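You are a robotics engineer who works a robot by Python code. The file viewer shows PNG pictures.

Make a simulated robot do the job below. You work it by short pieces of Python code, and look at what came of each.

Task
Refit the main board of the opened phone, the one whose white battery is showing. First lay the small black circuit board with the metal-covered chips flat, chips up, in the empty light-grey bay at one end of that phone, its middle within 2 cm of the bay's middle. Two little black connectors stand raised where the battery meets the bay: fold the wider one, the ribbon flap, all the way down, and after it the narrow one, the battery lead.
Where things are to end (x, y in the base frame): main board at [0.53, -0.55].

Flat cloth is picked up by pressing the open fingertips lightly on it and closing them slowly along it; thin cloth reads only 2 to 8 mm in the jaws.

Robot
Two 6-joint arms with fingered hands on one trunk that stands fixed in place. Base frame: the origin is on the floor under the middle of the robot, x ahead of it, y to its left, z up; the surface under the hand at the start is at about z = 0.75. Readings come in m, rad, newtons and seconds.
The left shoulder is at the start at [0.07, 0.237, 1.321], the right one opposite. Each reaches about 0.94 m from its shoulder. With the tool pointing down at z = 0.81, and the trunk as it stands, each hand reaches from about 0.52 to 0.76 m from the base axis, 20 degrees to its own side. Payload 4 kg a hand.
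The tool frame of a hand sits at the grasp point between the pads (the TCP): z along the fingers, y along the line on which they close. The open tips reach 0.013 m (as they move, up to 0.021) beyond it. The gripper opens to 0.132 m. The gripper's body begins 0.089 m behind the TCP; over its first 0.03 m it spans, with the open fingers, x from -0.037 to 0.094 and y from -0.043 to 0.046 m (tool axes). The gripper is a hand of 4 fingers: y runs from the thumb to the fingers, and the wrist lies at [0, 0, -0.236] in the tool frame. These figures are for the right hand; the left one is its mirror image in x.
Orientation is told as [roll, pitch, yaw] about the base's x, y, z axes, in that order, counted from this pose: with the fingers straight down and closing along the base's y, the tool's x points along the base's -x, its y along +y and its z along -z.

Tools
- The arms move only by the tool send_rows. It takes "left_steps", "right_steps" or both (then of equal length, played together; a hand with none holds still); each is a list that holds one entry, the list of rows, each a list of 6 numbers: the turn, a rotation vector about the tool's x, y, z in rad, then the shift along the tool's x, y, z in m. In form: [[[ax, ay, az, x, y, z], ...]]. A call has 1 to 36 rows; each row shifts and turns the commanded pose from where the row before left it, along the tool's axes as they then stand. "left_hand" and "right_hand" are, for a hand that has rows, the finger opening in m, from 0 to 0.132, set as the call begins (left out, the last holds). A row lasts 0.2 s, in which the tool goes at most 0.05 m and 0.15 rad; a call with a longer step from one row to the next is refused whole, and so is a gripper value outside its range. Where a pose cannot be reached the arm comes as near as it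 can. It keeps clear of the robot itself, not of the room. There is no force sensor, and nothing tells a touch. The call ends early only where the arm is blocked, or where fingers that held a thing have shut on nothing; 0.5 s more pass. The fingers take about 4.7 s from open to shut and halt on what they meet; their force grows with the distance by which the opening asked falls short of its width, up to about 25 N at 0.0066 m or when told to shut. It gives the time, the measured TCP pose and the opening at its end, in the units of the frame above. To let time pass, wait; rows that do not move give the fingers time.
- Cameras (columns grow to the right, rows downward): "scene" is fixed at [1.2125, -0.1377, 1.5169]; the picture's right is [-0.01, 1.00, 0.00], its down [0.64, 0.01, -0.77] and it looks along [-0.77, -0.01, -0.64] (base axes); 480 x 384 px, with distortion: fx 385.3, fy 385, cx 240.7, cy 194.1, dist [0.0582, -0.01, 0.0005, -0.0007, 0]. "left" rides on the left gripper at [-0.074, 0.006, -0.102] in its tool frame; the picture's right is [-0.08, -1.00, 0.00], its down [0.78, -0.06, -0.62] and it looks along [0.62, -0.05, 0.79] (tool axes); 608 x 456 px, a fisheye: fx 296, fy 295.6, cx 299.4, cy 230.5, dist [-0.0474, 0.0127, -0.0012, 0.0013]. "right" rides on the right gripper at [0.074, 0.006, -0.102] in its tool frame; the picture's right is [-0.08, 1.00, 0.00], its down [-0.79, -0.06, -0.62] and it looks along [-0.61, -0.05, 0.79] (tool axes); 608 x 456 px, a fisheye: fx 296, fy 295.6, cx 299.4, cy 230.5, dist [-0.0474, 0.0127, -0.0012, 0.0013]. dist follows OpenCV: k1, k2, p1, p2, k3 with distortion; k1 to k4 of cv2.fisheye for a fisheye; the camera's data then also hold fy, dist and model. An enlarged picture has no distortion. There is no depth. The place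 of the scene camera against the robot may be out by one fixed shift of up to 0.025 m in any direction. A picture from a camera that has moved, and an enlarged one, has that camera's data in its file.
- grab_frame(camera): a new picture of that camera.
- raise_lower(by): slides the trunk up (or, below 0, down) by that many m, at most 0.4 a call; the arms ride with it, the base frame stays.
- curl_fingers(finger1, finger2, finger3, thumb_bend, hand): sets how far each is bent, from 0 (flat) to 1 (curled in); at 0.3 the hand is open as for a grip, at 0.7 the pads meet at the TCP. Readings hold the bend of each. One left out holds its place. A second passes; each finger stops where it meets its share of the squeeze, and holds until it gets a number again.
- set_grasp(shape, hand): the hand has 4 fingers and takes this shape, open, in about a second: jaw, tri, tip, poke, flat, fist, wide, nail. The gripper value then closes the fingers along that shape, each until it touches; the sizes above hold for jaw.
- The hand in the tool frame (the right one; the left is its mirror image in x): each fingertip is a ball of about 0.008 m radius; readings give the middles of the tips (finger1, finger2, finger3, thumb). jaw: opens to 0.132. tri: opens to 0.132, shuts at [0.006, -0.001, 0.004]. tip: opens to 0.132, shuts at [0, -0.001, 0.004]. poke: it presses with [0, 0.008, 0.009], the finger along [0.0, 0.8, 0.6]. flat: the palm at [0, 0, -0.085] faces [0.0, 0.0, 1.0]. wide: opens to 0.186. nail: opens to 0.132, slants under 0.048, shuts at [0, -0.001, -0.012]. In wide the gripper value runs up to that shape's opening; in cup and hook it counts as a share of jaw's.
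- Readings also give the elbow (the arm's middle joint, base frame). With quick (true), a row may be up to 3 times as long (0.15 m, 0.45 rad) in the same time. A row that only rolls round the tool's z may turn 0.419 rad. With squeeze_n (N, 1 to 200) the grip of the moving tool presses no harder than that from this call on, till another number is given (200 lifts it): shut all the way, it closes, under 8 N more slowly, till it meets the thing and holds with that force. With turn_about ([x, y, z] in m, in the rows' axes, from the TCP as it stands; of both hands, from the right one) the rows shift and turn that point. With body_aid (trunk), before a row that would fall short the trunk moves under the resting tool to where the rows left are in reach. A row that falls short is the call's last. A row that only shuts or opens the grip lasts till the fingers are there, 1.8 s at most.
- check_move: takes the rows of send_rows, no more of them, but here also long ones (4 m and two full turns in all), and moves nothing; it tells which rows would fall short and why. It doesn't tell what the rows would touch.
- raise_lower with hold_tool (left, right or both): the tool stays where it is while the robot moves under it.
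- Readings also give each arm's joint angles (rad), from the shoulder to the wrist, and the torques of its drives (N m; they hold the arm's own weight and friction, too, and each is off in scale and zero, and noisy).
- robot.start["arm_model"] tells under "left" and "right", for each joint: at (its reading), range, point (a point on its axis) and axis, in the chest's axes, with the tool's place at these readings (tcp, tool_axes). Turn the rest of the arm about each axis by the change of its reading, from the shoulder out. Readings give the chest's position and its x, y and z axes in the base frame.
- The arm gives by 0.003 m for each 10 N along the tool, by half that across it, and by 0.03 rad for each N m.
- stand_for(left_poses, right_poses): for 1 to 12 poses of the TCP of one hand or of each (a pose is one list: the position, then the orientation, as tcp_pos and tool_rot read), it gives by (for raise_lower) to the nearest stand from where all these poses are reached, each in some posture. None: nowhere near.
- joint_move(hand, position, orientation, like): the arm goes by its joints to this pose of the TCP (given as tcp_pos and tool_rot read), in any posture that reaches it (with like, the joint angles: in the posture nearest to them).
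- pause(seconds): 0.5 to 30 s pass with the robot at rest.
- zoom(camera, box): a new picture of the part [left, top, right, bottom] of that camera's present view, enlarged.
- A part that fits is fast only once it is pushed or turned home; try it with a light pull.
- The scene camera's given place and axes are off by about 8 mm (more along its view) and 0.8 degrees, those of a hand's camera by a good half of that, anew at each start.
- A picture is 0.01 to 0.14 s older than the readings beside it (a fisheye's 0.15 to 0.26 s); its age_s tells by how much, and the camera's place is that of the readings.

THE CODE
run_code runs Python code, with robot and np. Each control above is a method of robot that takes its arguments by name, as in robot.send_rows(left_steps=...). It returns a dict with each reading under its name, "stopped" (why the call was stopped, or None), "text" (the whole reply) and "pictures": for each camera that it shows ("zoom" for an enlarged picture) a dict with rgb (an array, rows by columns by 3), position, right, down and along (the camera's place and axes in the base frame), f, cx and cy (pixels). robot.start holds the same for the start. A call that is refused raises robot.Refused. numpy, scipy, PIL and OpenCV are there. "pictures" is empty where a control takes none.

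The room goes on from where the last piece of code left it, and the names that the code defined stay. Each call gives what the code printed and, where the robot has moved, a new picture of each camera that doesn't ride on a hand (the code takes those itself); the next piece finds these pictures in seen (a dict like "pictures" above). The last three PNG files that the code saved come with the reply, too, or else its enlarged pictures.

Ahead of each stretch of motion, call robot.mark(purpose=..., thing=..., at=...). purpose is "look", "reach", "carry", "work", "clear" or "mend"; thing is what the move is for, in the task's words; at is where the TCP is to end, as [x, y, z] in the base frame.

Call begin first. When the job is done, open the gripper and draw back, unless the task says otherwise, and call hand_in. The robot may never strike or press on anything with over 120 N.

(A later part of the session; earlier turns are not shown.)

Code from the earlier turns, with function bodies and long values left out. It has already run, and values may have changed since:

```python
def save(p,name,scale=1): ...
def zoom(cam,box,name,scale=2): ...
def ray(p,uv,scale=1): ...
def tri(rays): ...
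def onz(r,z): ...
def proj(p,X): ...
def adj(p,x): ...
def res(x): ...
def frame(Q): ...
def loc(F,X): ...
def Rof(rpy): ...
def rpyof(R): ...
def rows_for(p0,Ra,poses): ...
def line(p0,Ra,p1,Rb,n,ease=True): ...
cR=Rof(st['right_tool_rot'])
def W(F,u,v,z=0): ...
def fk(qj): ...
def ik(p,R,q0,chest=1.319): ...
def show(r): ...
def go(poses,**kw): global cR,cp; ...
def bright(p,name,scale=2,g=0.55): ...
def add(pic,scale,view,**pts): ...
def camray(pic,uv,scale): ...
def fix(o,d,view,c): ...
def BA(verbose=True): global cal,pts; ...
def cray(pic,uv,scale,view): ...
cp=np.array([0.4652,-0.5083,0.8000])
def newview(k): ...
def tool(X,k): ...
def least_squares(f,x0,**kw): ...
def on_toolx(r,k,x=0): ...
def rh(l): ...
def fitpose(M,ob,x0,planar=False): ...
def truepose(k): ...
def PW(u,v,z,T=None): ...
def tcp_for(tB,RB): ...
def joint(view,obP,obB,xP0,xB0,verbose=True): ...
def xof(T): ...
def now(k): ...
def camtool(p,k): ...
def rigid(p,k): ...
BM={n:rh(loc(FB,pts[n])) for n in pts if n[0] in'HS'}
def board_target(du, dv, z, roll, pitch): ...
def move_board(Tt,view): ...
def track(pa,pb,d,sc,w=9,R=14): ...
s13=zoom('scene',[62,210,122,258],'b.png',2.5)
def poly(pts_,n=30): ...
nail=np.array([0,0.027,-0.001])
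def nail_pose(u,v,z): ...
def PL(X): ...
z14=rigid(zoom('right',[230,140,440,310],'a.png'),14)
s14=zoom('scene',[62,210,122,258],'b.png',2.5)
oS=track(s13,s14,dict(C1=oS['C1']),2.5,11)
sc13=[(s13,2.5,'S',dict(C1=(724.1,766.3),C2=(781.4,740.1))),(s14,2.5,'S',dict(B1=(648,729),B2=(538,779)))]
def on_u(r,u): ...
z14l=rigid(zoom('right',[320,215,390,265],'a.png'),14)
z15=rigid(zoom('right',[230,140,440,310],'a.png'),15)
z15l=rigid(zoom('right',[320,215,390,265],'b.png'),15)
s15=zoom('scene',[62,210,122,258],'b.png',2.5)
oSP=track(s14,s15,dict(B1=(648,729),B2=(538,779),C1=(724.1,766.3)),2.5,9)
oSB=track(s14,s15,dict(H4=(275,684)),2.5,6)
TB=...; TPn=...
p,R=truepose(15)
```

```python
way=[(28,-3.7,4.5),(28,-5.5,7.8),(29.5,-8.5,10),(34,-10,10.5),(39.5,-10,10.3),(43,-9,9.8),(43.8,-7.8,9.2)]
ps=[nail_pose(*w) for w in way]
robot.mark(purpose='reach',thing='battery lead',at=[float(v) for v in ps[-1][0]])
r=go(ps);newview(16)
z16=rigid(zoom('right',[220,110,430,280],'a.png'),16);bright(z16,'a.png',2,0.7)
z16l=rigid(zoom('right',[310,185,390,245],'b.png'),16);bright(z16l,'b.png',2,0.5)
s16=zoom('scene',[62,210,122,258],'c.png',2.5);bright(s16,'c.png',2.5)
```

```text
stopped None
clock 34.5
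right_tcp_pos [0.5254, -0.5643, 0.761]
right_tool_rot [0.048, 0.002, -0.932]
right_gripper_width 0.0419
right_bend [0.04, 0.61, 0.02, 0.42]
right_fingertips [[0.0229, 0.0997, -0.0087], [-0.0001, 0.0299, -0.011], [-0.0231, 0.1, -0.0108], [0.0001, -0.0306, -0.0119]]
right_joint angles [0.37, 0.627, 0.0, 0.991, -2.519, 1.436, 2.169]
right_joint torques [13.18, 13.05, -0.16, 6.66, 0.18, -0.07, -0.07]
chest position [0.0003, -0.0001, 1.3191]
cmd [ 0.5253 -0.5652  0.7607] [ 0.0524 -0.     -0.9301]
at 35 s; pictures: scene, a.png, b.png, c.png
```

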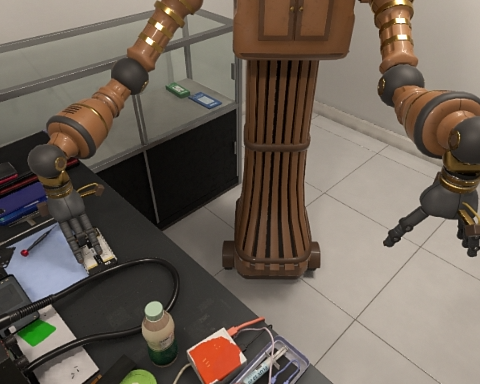

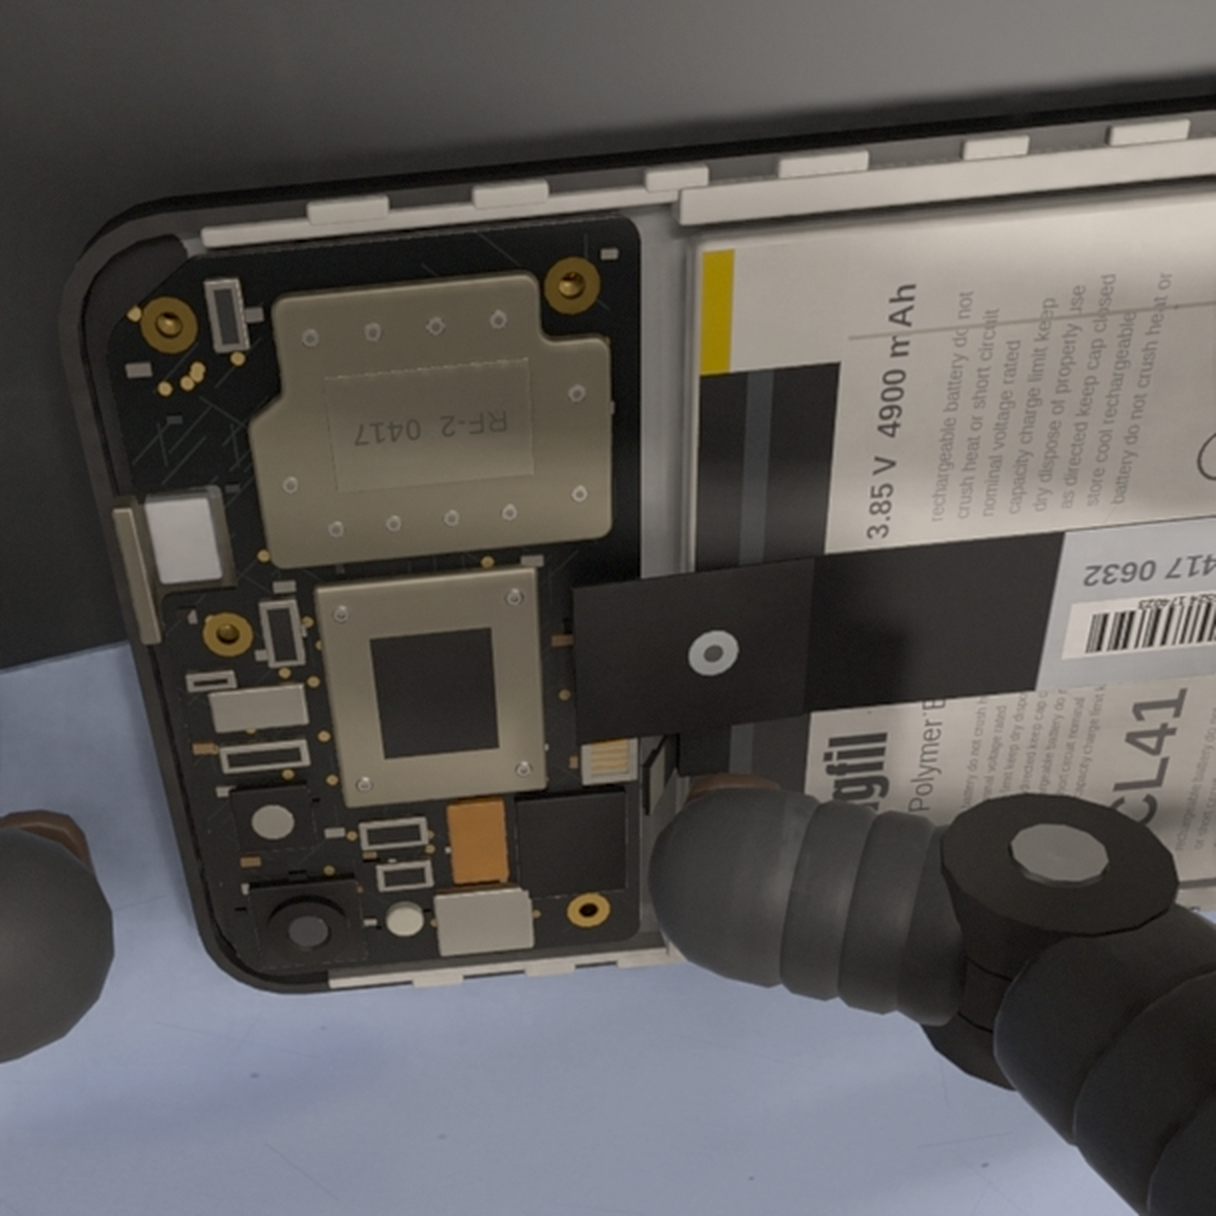

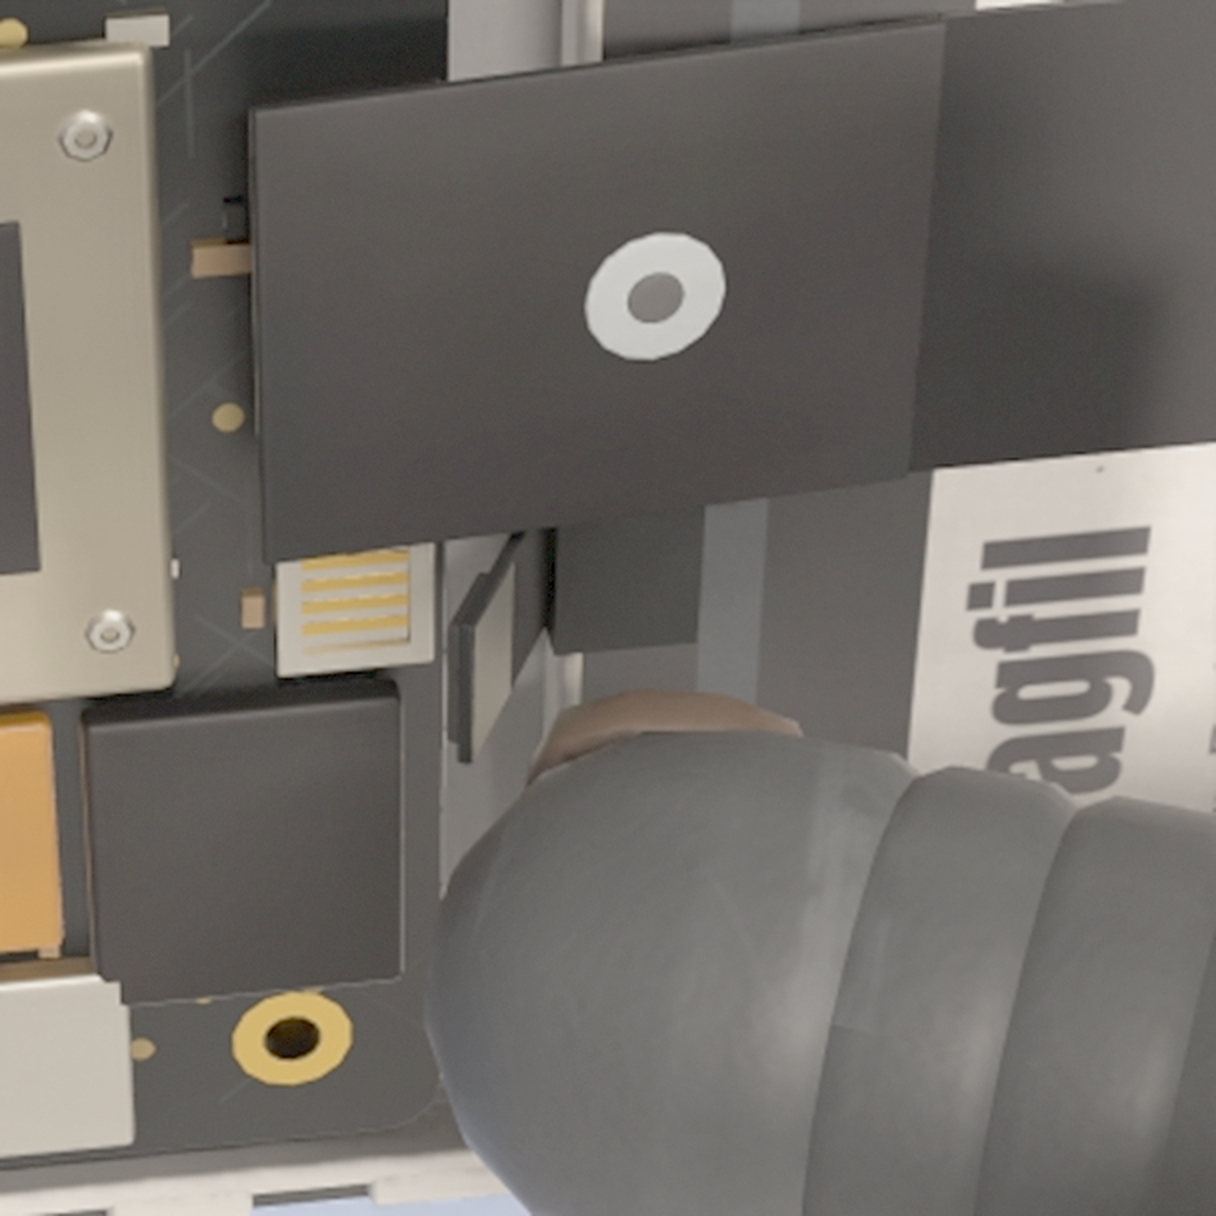

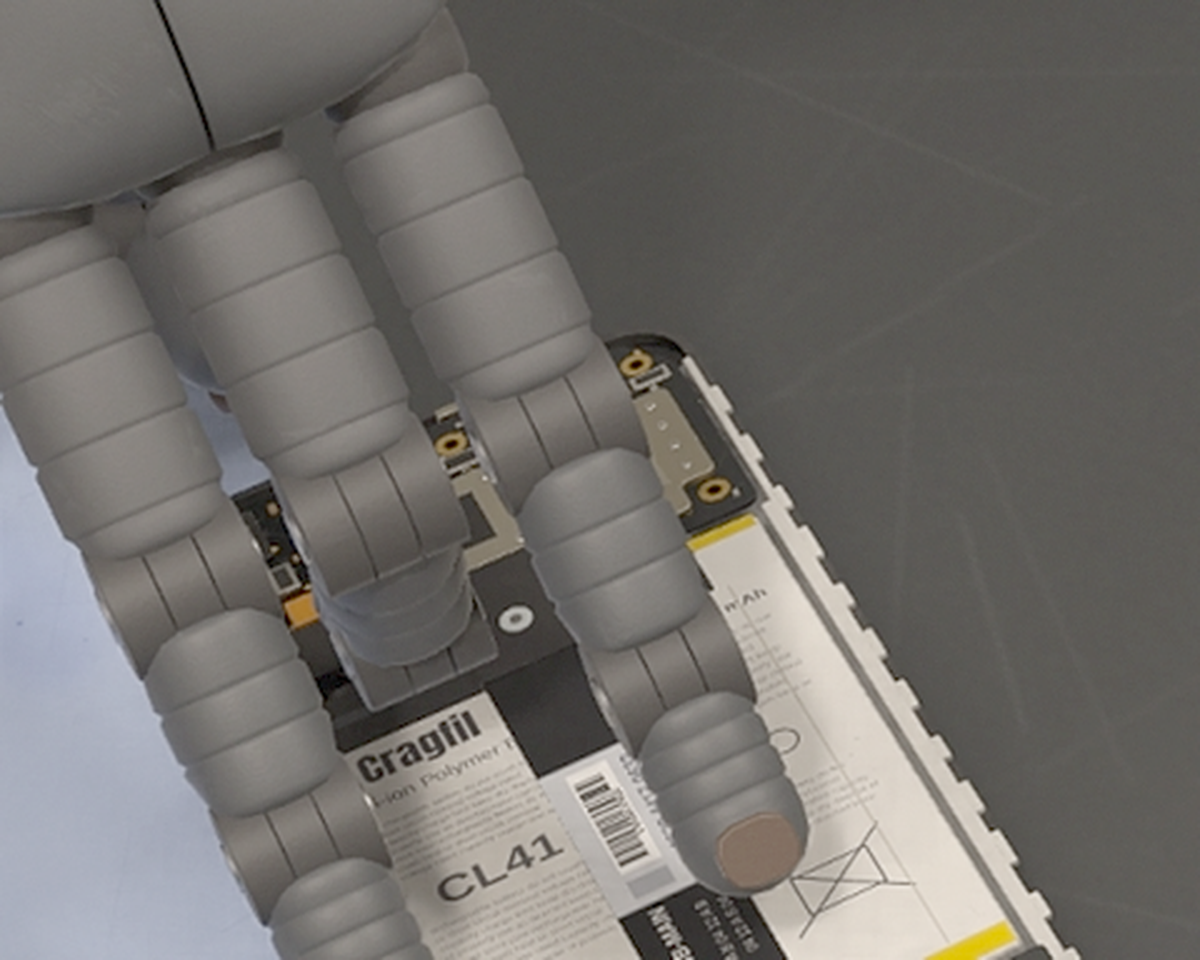

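```python
oSP=track(s15,s16,dict(B2=oSP['B2']),2.5,9)
TPn,TB=joint(16,[(z16,2,16,dict(Y1=(702,252),K1=(841,362),B1=(1064,532),B2=(1036,689))),(s16,2.5,'S',dict(Y1=(750,516),**oSP))]+sc13,[(z16,2,16,dict(H1=(572,285),H2=(169,324),H3=(228,634),H4=(588,910),S1=(515,596),S2=(341,613),S3=(365,784),S4=(524,769))),(s16,2.5,'S',dict(H1=(714,489),H2=(636,364),H3=(451,443)))],xof(TPn)[[0,1,5]],xof(TB))
for uv in[(1090,3),(943,24),(600,66),(255,110)]: print(uv,on_u(cray(z16l,uv,2,16),22.6))
for uv in[(1210,443),(935,469),(908,478),(710,505),(450,539),(268,562)]: print(uv,on_u(cray(z16l,uv,2,16),37.45))
print('ring',PL(tri([cray(z16,(713,653),2,16),cray(s16,(515,619),2.5,'S')])[0]))
print('lead',on_u(cray(z16l,(470,762),2,16),43.05),on_u(cray(z16l,(472,627),2,16),37.95),on_u(cray(z16l,(547,630),2,16),43.05))
p,R=truepose(16);print('nail',PL(p+R@nail))
```

```text
{'B2': (538.9, 779.0)}
cost 10.37115528121139 view err [ 0.0002  0.0011 -0.0001 -0.0002  0.0009 -0.0001]
phone [ 0.5146 -0.5185  0.7539] -53.04469392224258
H1 offset du,dv,z mm [-0.0552 -0.2204  1.9481]
H2 offset du,dv,z mm [-0.1163 -0.2203  2.024 ]
H3 offset du,dv,z mm [-0.116  -0.1661  2.163 ]
H4 offset du,dv,z mm [-0.0548 -0.0953  2.2694]
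rel rot deg [-0.1495 -0.3119 -0.1208]
(1090, 3) [ 22.6    -24.9237   0.9277]
(943, 24) [ 22.6    -20.6033   1.3082]
(600, 66) [ 22.6    -10.6848   1.7745]
(255, 110) [22.6    -0.7515  2.3444]
(1210, 443) [ 37.45   -29.7887   1.8176]
(935, 469) [ 37.45   -21.3758   1.7454]
(908, 478) [ 37.45   -20.4593   2.0891]
(710, 505) [ 37.45   -14.3094   2.486 ]
(450, 539) [37.45   -6.2904  2.9262]
(268, 562) [37.45   -0.7072  3.1902]
ring [ 30.0998 -10.6266   4.794 ]
lead [43.05   -6.2748  6.7811] [37.95   -6.2641  6.9278] [43.05   -9.8549  0.2948]
nail [42.4918 -8.8126  9.2567]
at 35 s; pictures: none, as the robot has not moved
```

```python
q1=zoom('right',[220,110,430,280],'a.png');q2=zoom('right',[310,185,390,245],'b.png')
for q in(z16,q1,z16l,q2):print({k:v for k,v in q.items() if k!='rgb'})
rigid(q1,16);rigid(q2,16);bright(q1,'a.png',2,0.7);bright(q2,'b.png',2,0.5)
t1=track(z16,q1,dict(H1=(572,285),H2=(169,324),H3=(228,634),H4=(588,910),S1=(515,596),S2=(341,613),S3=(365,784),S4=(524,769),Y1=(702,252),K1=(841,362),B1=(1064,532),B2=(1036,689),ring=(713,653)),2,14)
t2=track(z16l,q2,dict(ring=(656,297),H4=(293,1039)),2,36,30)
print(ray(z16,(713,653),2)[1],ray(z16l,(656,297),2)[1],ray(q1,t1['ring'],2)[1],ray(q2,t2['ring'],2)[1])
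```

```text
{'position': array([ 0.4829, -0.5052,  0.8625]), 'right': array([0.846 , 0.531 , 0.0486]), 'down': array([ 0.395 , -0.6852,  0.612 ]), 'along': array([ 0.3583, -0.4985, -0.7894]), 'f': 751.4, 'cx': 221.7, 'cy': 413.4, 'age_s': 0.209}
{'position': array([ 0.4835, -0.5054,  0.8632]), 'right': array([0.8455, 0.532 , 0.0457]), 'down': array([ 0.398 , -0.6849,  0.6104]), 'along': array([ 0.356 , -0.4979, -0.7909]), 'f': 751.4, 'cx': 221.7, 'cy': 413.4, 'age_s': 0.209}
{'position': array([ 0.4829, -0.5052,  0.8625]), 'right': array([0.846 , 0.531 , 0.0486]), 'down': array([ 0.395 , -0.6852,  0.612 ]), 'along': array([ 0.3583, -0.4985, -0.7894]), 'f': 2134.2, 'cx': -76.8, 'cy': 421.6, 'age_s': 0.209}
{'position': array([ 0.4835, -0.5054,  0.8632]), 'right': array([0.8455, 0.532 , 0.0457]), 'down': array([ 0.398 , -0.6849,  0.6104]), 'along': array([ 0.356 , -0.4979, -0.7909]), 'f': 2134.2, 'cx': -76.8, 'cy': 421.6, 'age_s': 0.209}
{'H1': (588.1, 260.7), 'H2': (181.5, 300.0), 'H3': (239.5, 615.3), 'H4': (599.8, 895.4), 'S1': (529.1, 576.3), 'S2': (353.3, 593.5), 'S3': (376.6, 767.5), 'S4': (536.7, 752.6), 'Y1': (719.9, 226.9), 'K1': (858.9, 338.8), 'B1': (1081.5, 512.0), 'B2': (1052.6, 671.3), 'ring': (727.7, 634.5)}
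{'ring': (656.0, 297.0), 'H4': (293.0, 1039.0)}
[ 0.4537 -0.3168 -0.8329] [ 0.4562 -0.3023 -0.8369] [ 0.4556 -0.3025 -0.8372] [ 0.4562 -0.3023 -0.8369]
at 35 s; pictures: a.png, b.png
```

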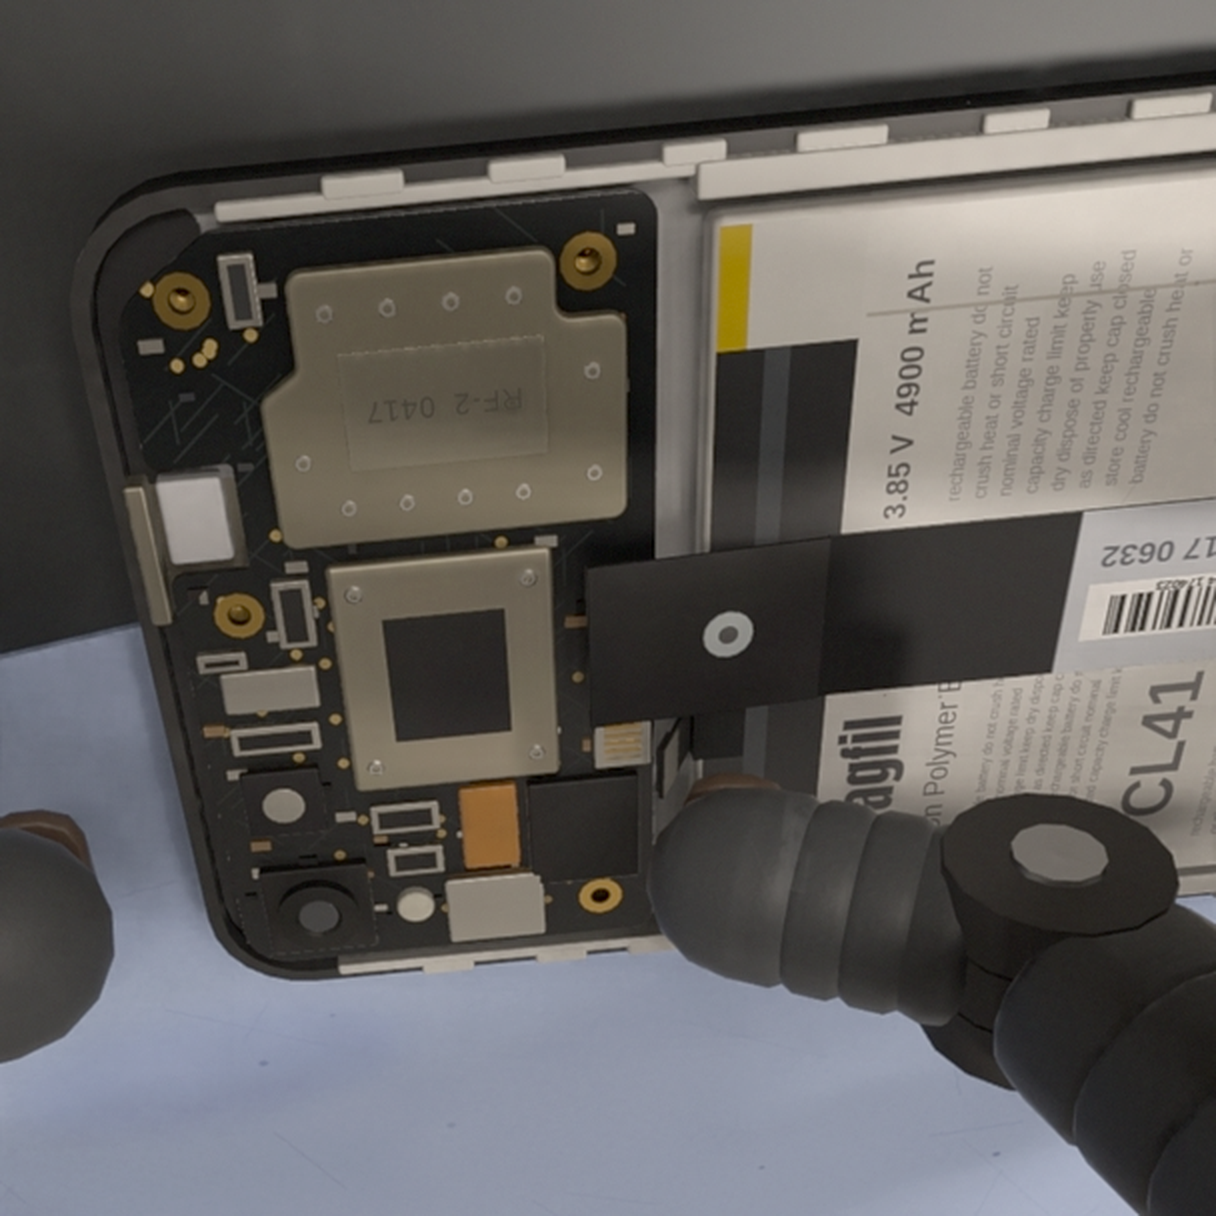

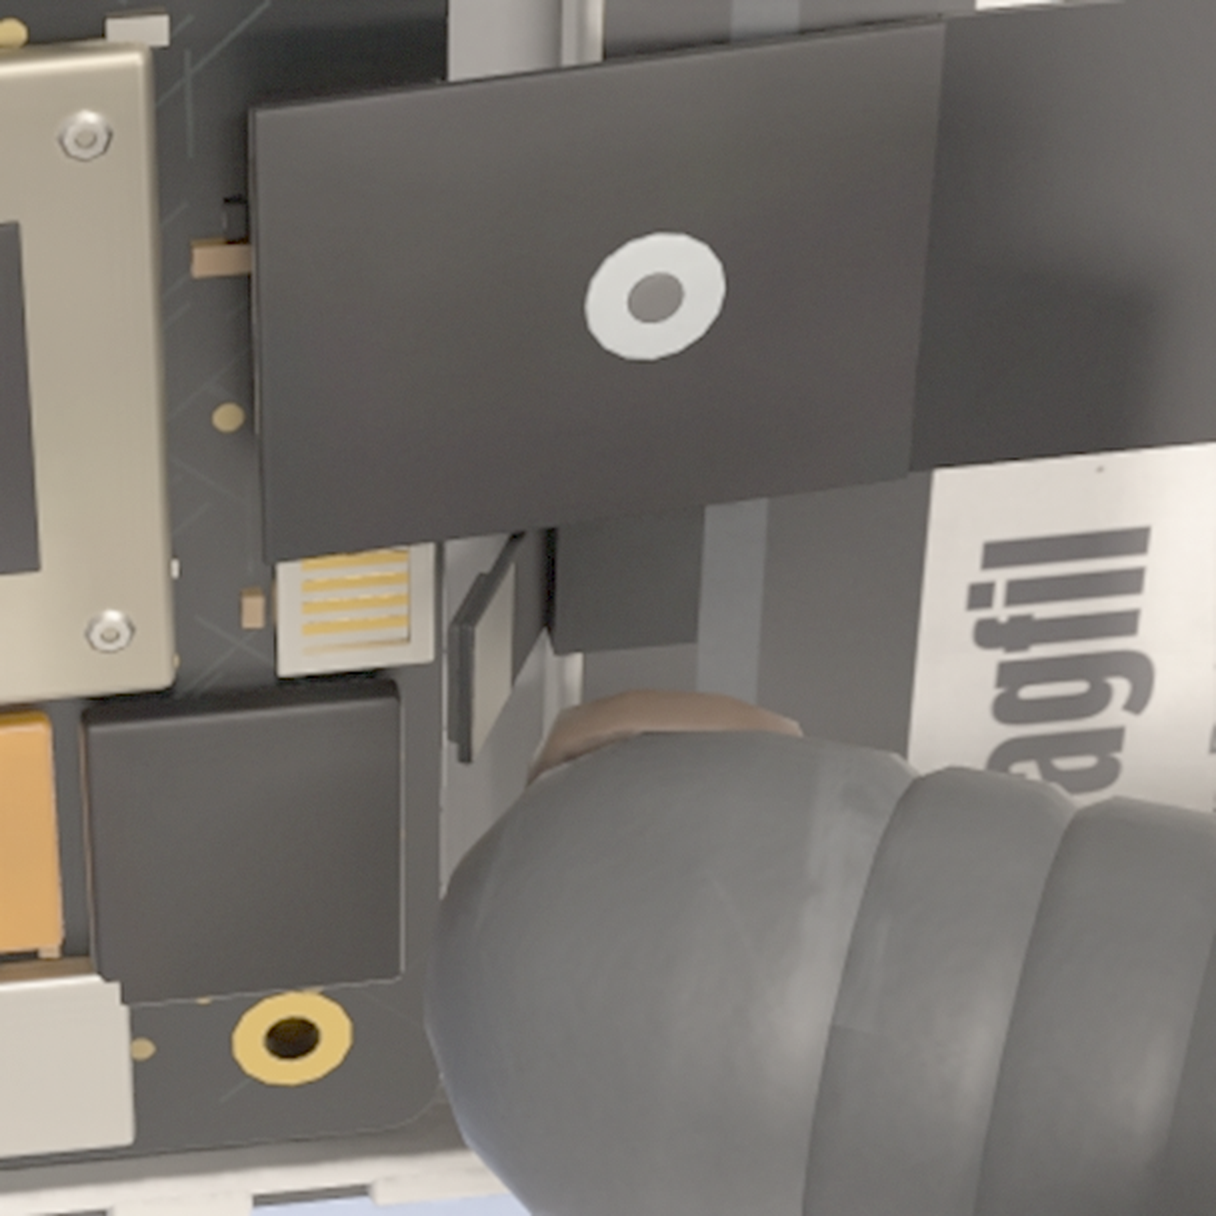

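```python
TPn,TB=joint(16,[(q1,2,16,{k:t1[k] for k in('Y1','K1','B1','B2')}),(s16,2.5,'S',dict(Y1=(750,516),**oSP))]+sc13,[(q1,2,16,{k:t1[k] for k in BM}),(s16,2.5,'S',dict(H1=(714,489),H2=(636,364),H3=(451,443)))],xof(TPn)[[0,1,5]],xof(TB))
for uv in[(1090,3),(943,24),(600,66),(255,110)]: print(uv,on_u(cray(q2,uv,2,16),22.6))
for uv in[(1210,443),(935,469),(908,478),(710,505),(450,539),(268,562)]: print(uv,on_u(cray(q2,uv,2,16),37.45))
print('lead',on_u(cray(q2,(470,762),2,16),43.05),on_u(cray(q2,(472,627),2,16),37.95),on_u(cray(q2,(547,630),2,16),43.05))
p,R=truepose(16);print('nail',PL(p+R@nail))
```

```text
cost 10.063024447748582 view err [ 0.0002 -0.0008  0.0001 -0.0001  0.0009 -0.0001]
phone [ 0.5146 -0.5184  0.7539] -53.08014397643674
H1 offset du,dv,z mm [-0.0488 -0.1909  1.9421]
H2 offset du,dv,z mm [-0.0951 -0.1908  2.0324]
H3 offset du,dv,z mm [-0.0948 -0.1497  2.1825]
H4 offset du,dv,z mm [-0.0484 -0.096   2.289 ]
rel rot deg [-0.1782 -0.3368 -0.0914]
(1090, 3) [ 22.6    -22.7234   3.9801]
(943, 24) [ 22.6    -18.5155   4.3551]
(600, 66) [22.6    -8.857   4.8195]
(255, 110) [22.6     0.814   5.3845]
(1210, 443) [ 37.45   -27.6988   4.2576]
(935, 469) [ 37.45   -19.46     4.1939]
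(908, 478) [ 37.45   -18.5624   4.5311]
(710, 505) [ 37.45   -12.5407   4.9246]
(450, 539) [37.45   -4.6895  5.362 ]
(268, 562) [37.45    0.7761  5.6249]
lead [43.05   -4.7059  8.9787] [37.95   -4.6666  9.2639] [43.05   -8.2167  2.6172]
nail [44.0296 -7.6137  9.4193]
at 35 s; pictures: none, as the robot has not moved
```

```python
arc=[]
for al,rad in zip([70,56,43,30,19,10,4],[5.7,5.4,5.3,5.3,5.3,5.3,5.3]):
    a_=np.radians(al);arc.append((43.4,-8.5+rad*np.cos(a_),3.1+rad*np.sin(a_)))
ps=[nail_pose(*w) for w in arc]
robot.mark(purpose='work',thing='battery lead',at=[float(v) for v in ps[-1][0]])
r=go(ps);newview(17)
s17=zoom('scene',[62,210,122,258],'c.png',2.5);bright(s17,'c.png',2.5)
robot.grab_frame(camera='right')
z17l=rigid(zoom('right',[310,195,390,255],'b.png'),17);bright(z17l,'b.png',2,0.5)
z17=rigid(zoom('right',[220,110,430,280],'a.png'),17);bright(z17,'a.png',2,0.7)
```

```text
stopped None
clock 36.5
right_tcp_pos [0.5214, -0.5669, 0.7549]
right_tool_rot [0.048, 0.002, -0.932]
right_gripper_width 0.0419
right_bend [0.04, 0.61, 0.02, 0.42]
right_fingertips [[0.0229, 0.0997, -0.0087], [-0.0001, 0.0299, -0.011], [-0.0231, 0.1, -0.0108], [0.0001, -0.0306, -0.0119]]
right_joint angles [0.361, 0.63, 0.0, 0.983, -2.512, 1.422, 2.162]
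right_joint torques [12.85, 13.37, 0.04, 6.55, 0.25, -0.14, 0.03]
chest position [0.0002, -0.0, 1.3191]
cmd [ 0.5214 -0.5676  0.755 ] [ 0.0524 -0.     -0.9301]
at 37 s; pictures: scene, c.png, b.png, a.png
```

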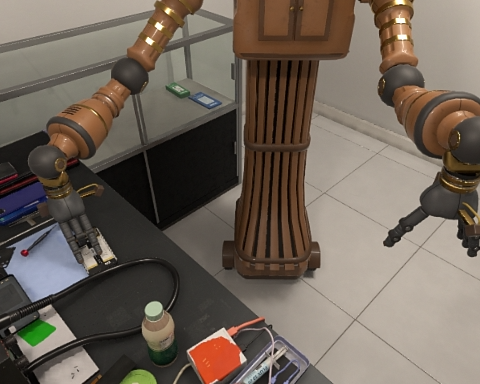

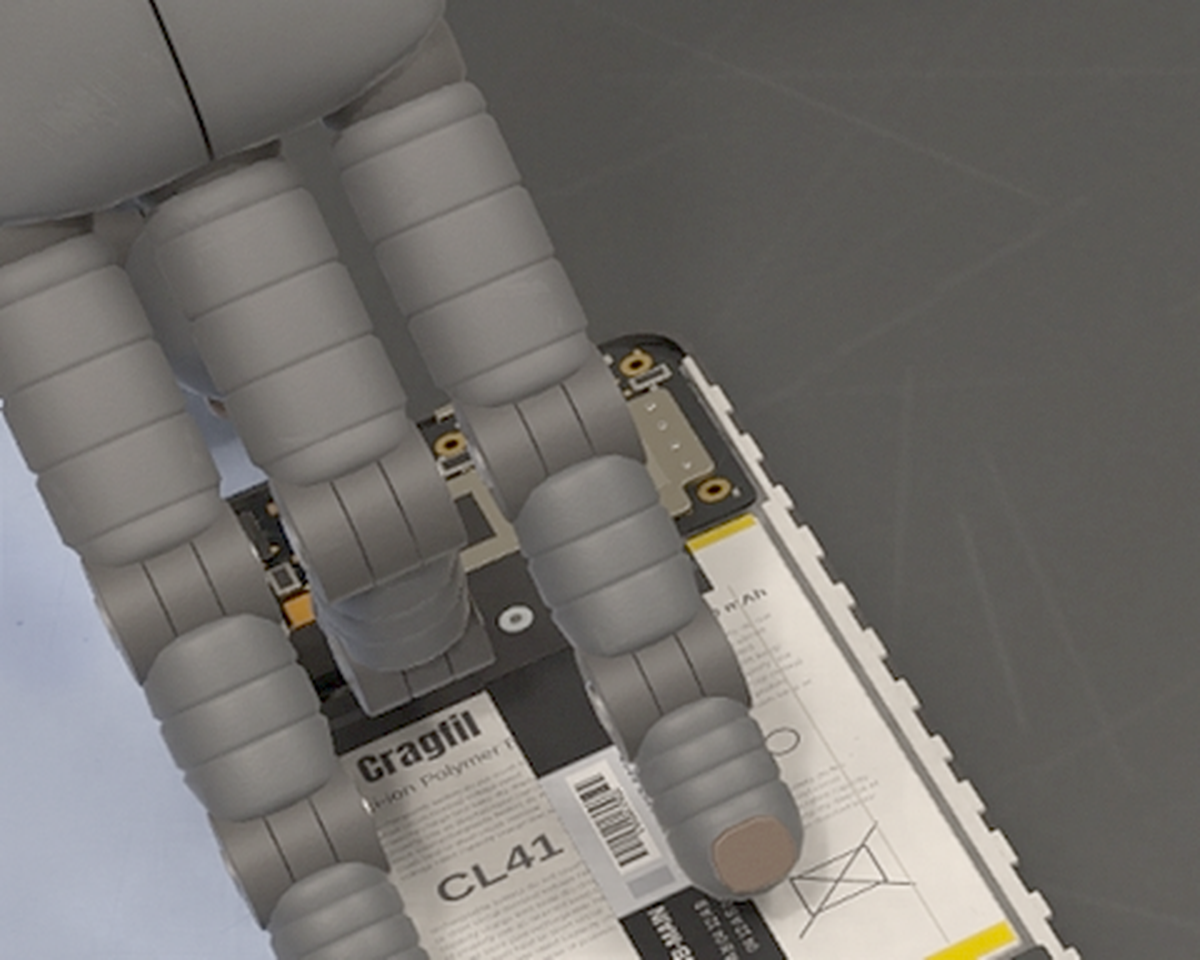

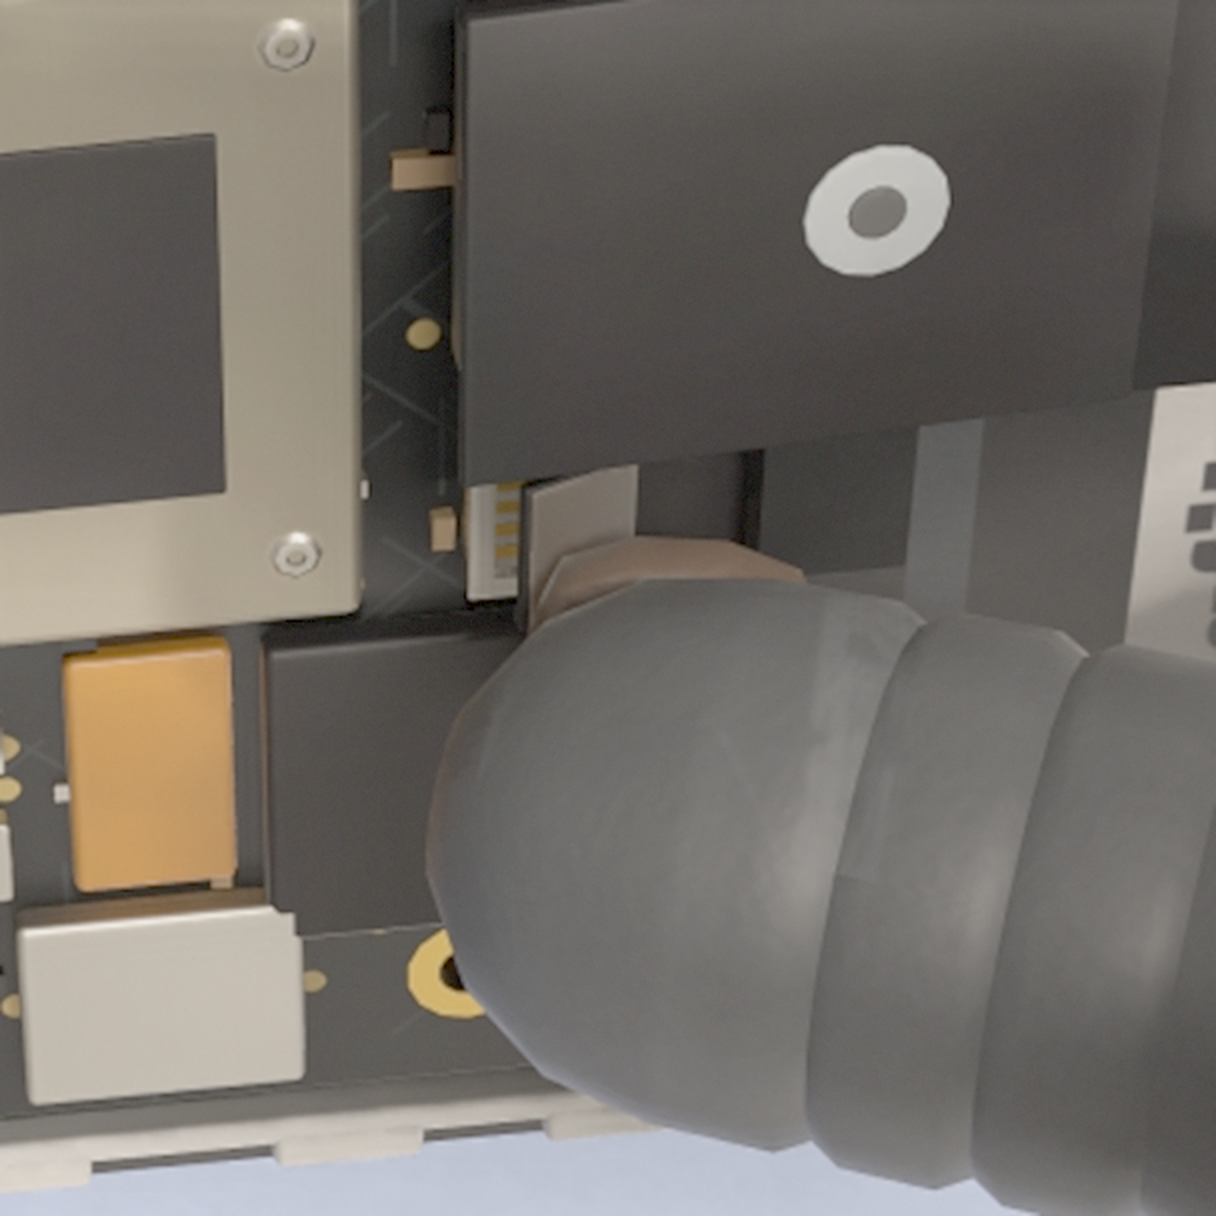

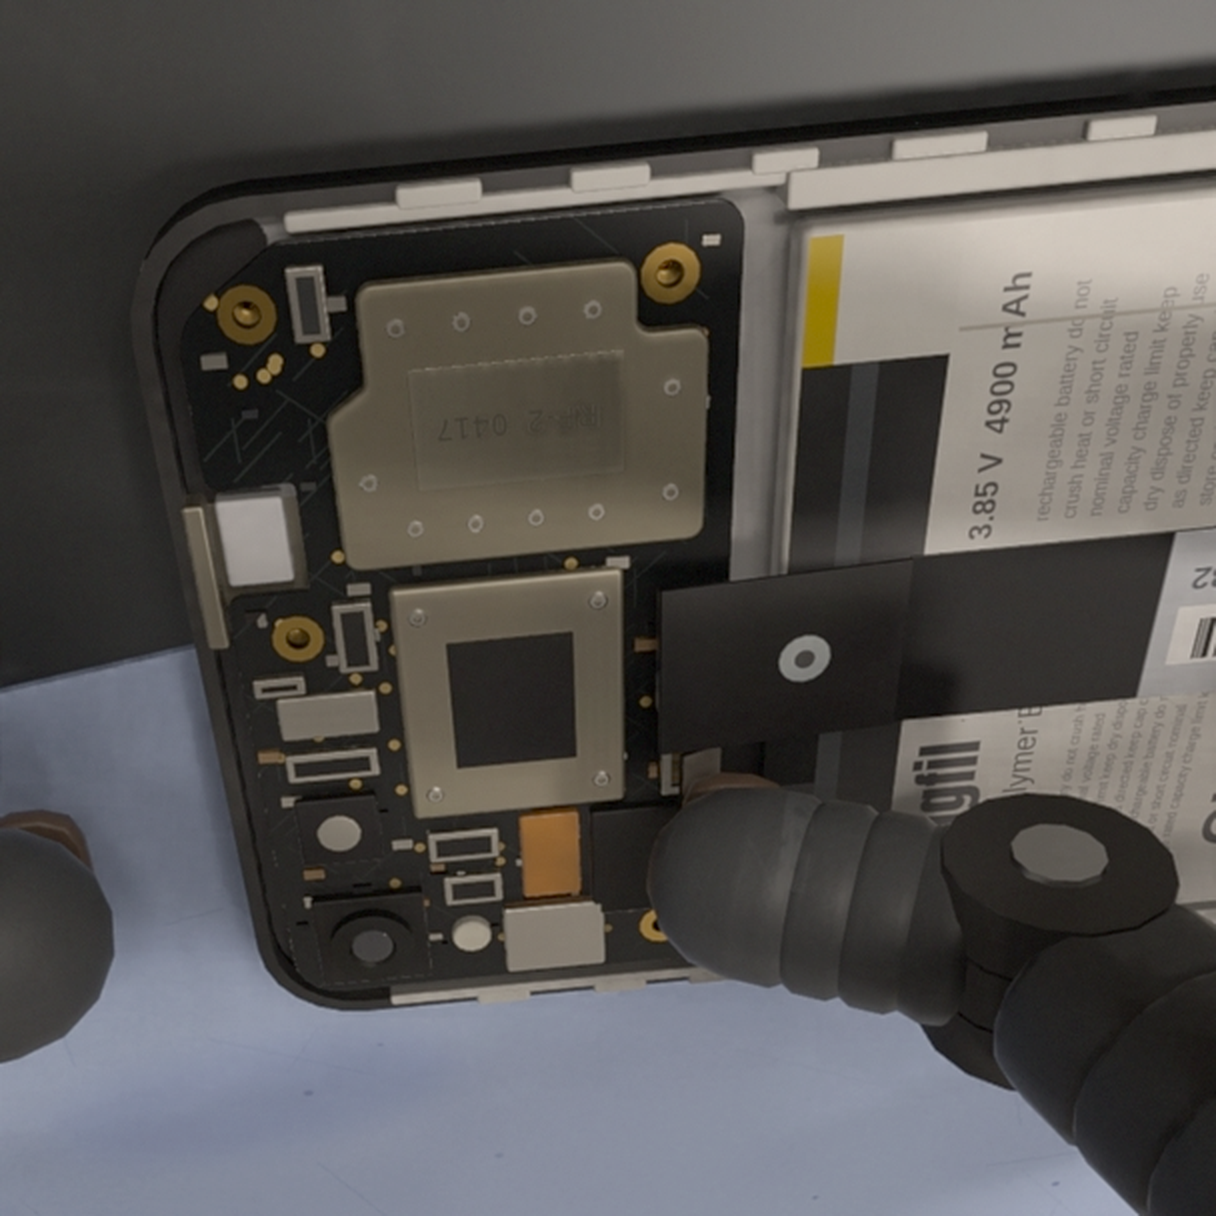

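```python
scB=(s16,2.5,'S',dict(H1=(714,489),H2=(636,364),H3=(451,443)))
scPh=[(s16,2.5,'S',dict(Y1=(750,516),**oSP))]+sc13
t17P=dict(Y1=(808,238),K1=(950,353),B1=(1176,532),B2=(1137,696));t17B=dict(H1=(671,272),H2=(246,314),H3=(298,638),S1=(598,600),S2=(418,617),S3=(435,794),S4=(602,778))
TPn,TB=joint(17,[(z17,2,17,t17P)]+scPh,[(z17,2,17,t17B),scB],xof(TPn)[[0,1,5]],xof(TB))
print('lead tip',on_u(cray(z17l,(530,487),2,17),37.95))
r=go(line(cp,cR,cp+[0,0,-0.0022],cR,4));newview(18)
s18=zoom('scene',[62,210,122,258],'c.png',2.5);bright(s18,'c.png',2.5)
robot.grab_frame(camera='right')
z18l=rigid(zoom('right',[310,195,390,255],'b.png'),18);bright(z18l,'b.png',2,0.5)
z18=rigid(zoom('right',[220,110,430,280],'a.png'),18);bright(z18,'a.png',2,0.7)
```

```text
cost 14.296337001855296 view err [ 0.0005 -0.0014  0.0006 -0.0001  0.0011 -0.001 ]
phone [ 0.5146 -0.5185  0.7539] -53.022483824156254
H1 offset du,dv,z mm [-0.0813 -0.3098  2.0511]
H2 offset du,dv,z mm [-0.1588 -0.3097  2.1443]
H3 offset du,dv,z mm [-0.1595 -0.241   2.0668]
H4 offset du,dv,z mm [-0.0826 -0.1512  1.8716]
rel rot deg [-0.1845  0.1743 -0.1532]
lead tip [37.95   -1.1577  5.1676]
stopped None
clock 37.4
right_tcp_pos [0.5234, -0.5681, 0.7541]
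right_tool_rot [0.048, 0.002, -0.932]
right_gripper_width 0.0419
right_bend [0.04, 0.61, 0.02, 0.42]
right_fingertips [[0.0229, 0.0997, -0.0087], [-0.0001, 0.0299, -0.011], [-0.0231, 0.1, -0.0108], [0.0001, -0.0306, -0.0119]]
right_joint angles [0.367, 0.627, 0.0, 0.972, -2.517, 1.415, 2.159]
right_joint torques [12.93, 12.48, 0.02, 6.33, 0.15, 0.03, -0.04]
chest position [0.0003, -0.0, 1.3191]
cmd [ 0.5214 -0.5676  0.7528] [ 0.0524  0.     -0.9301]
at 40 s; pictures: scene, c.png, b.png, a.png
```

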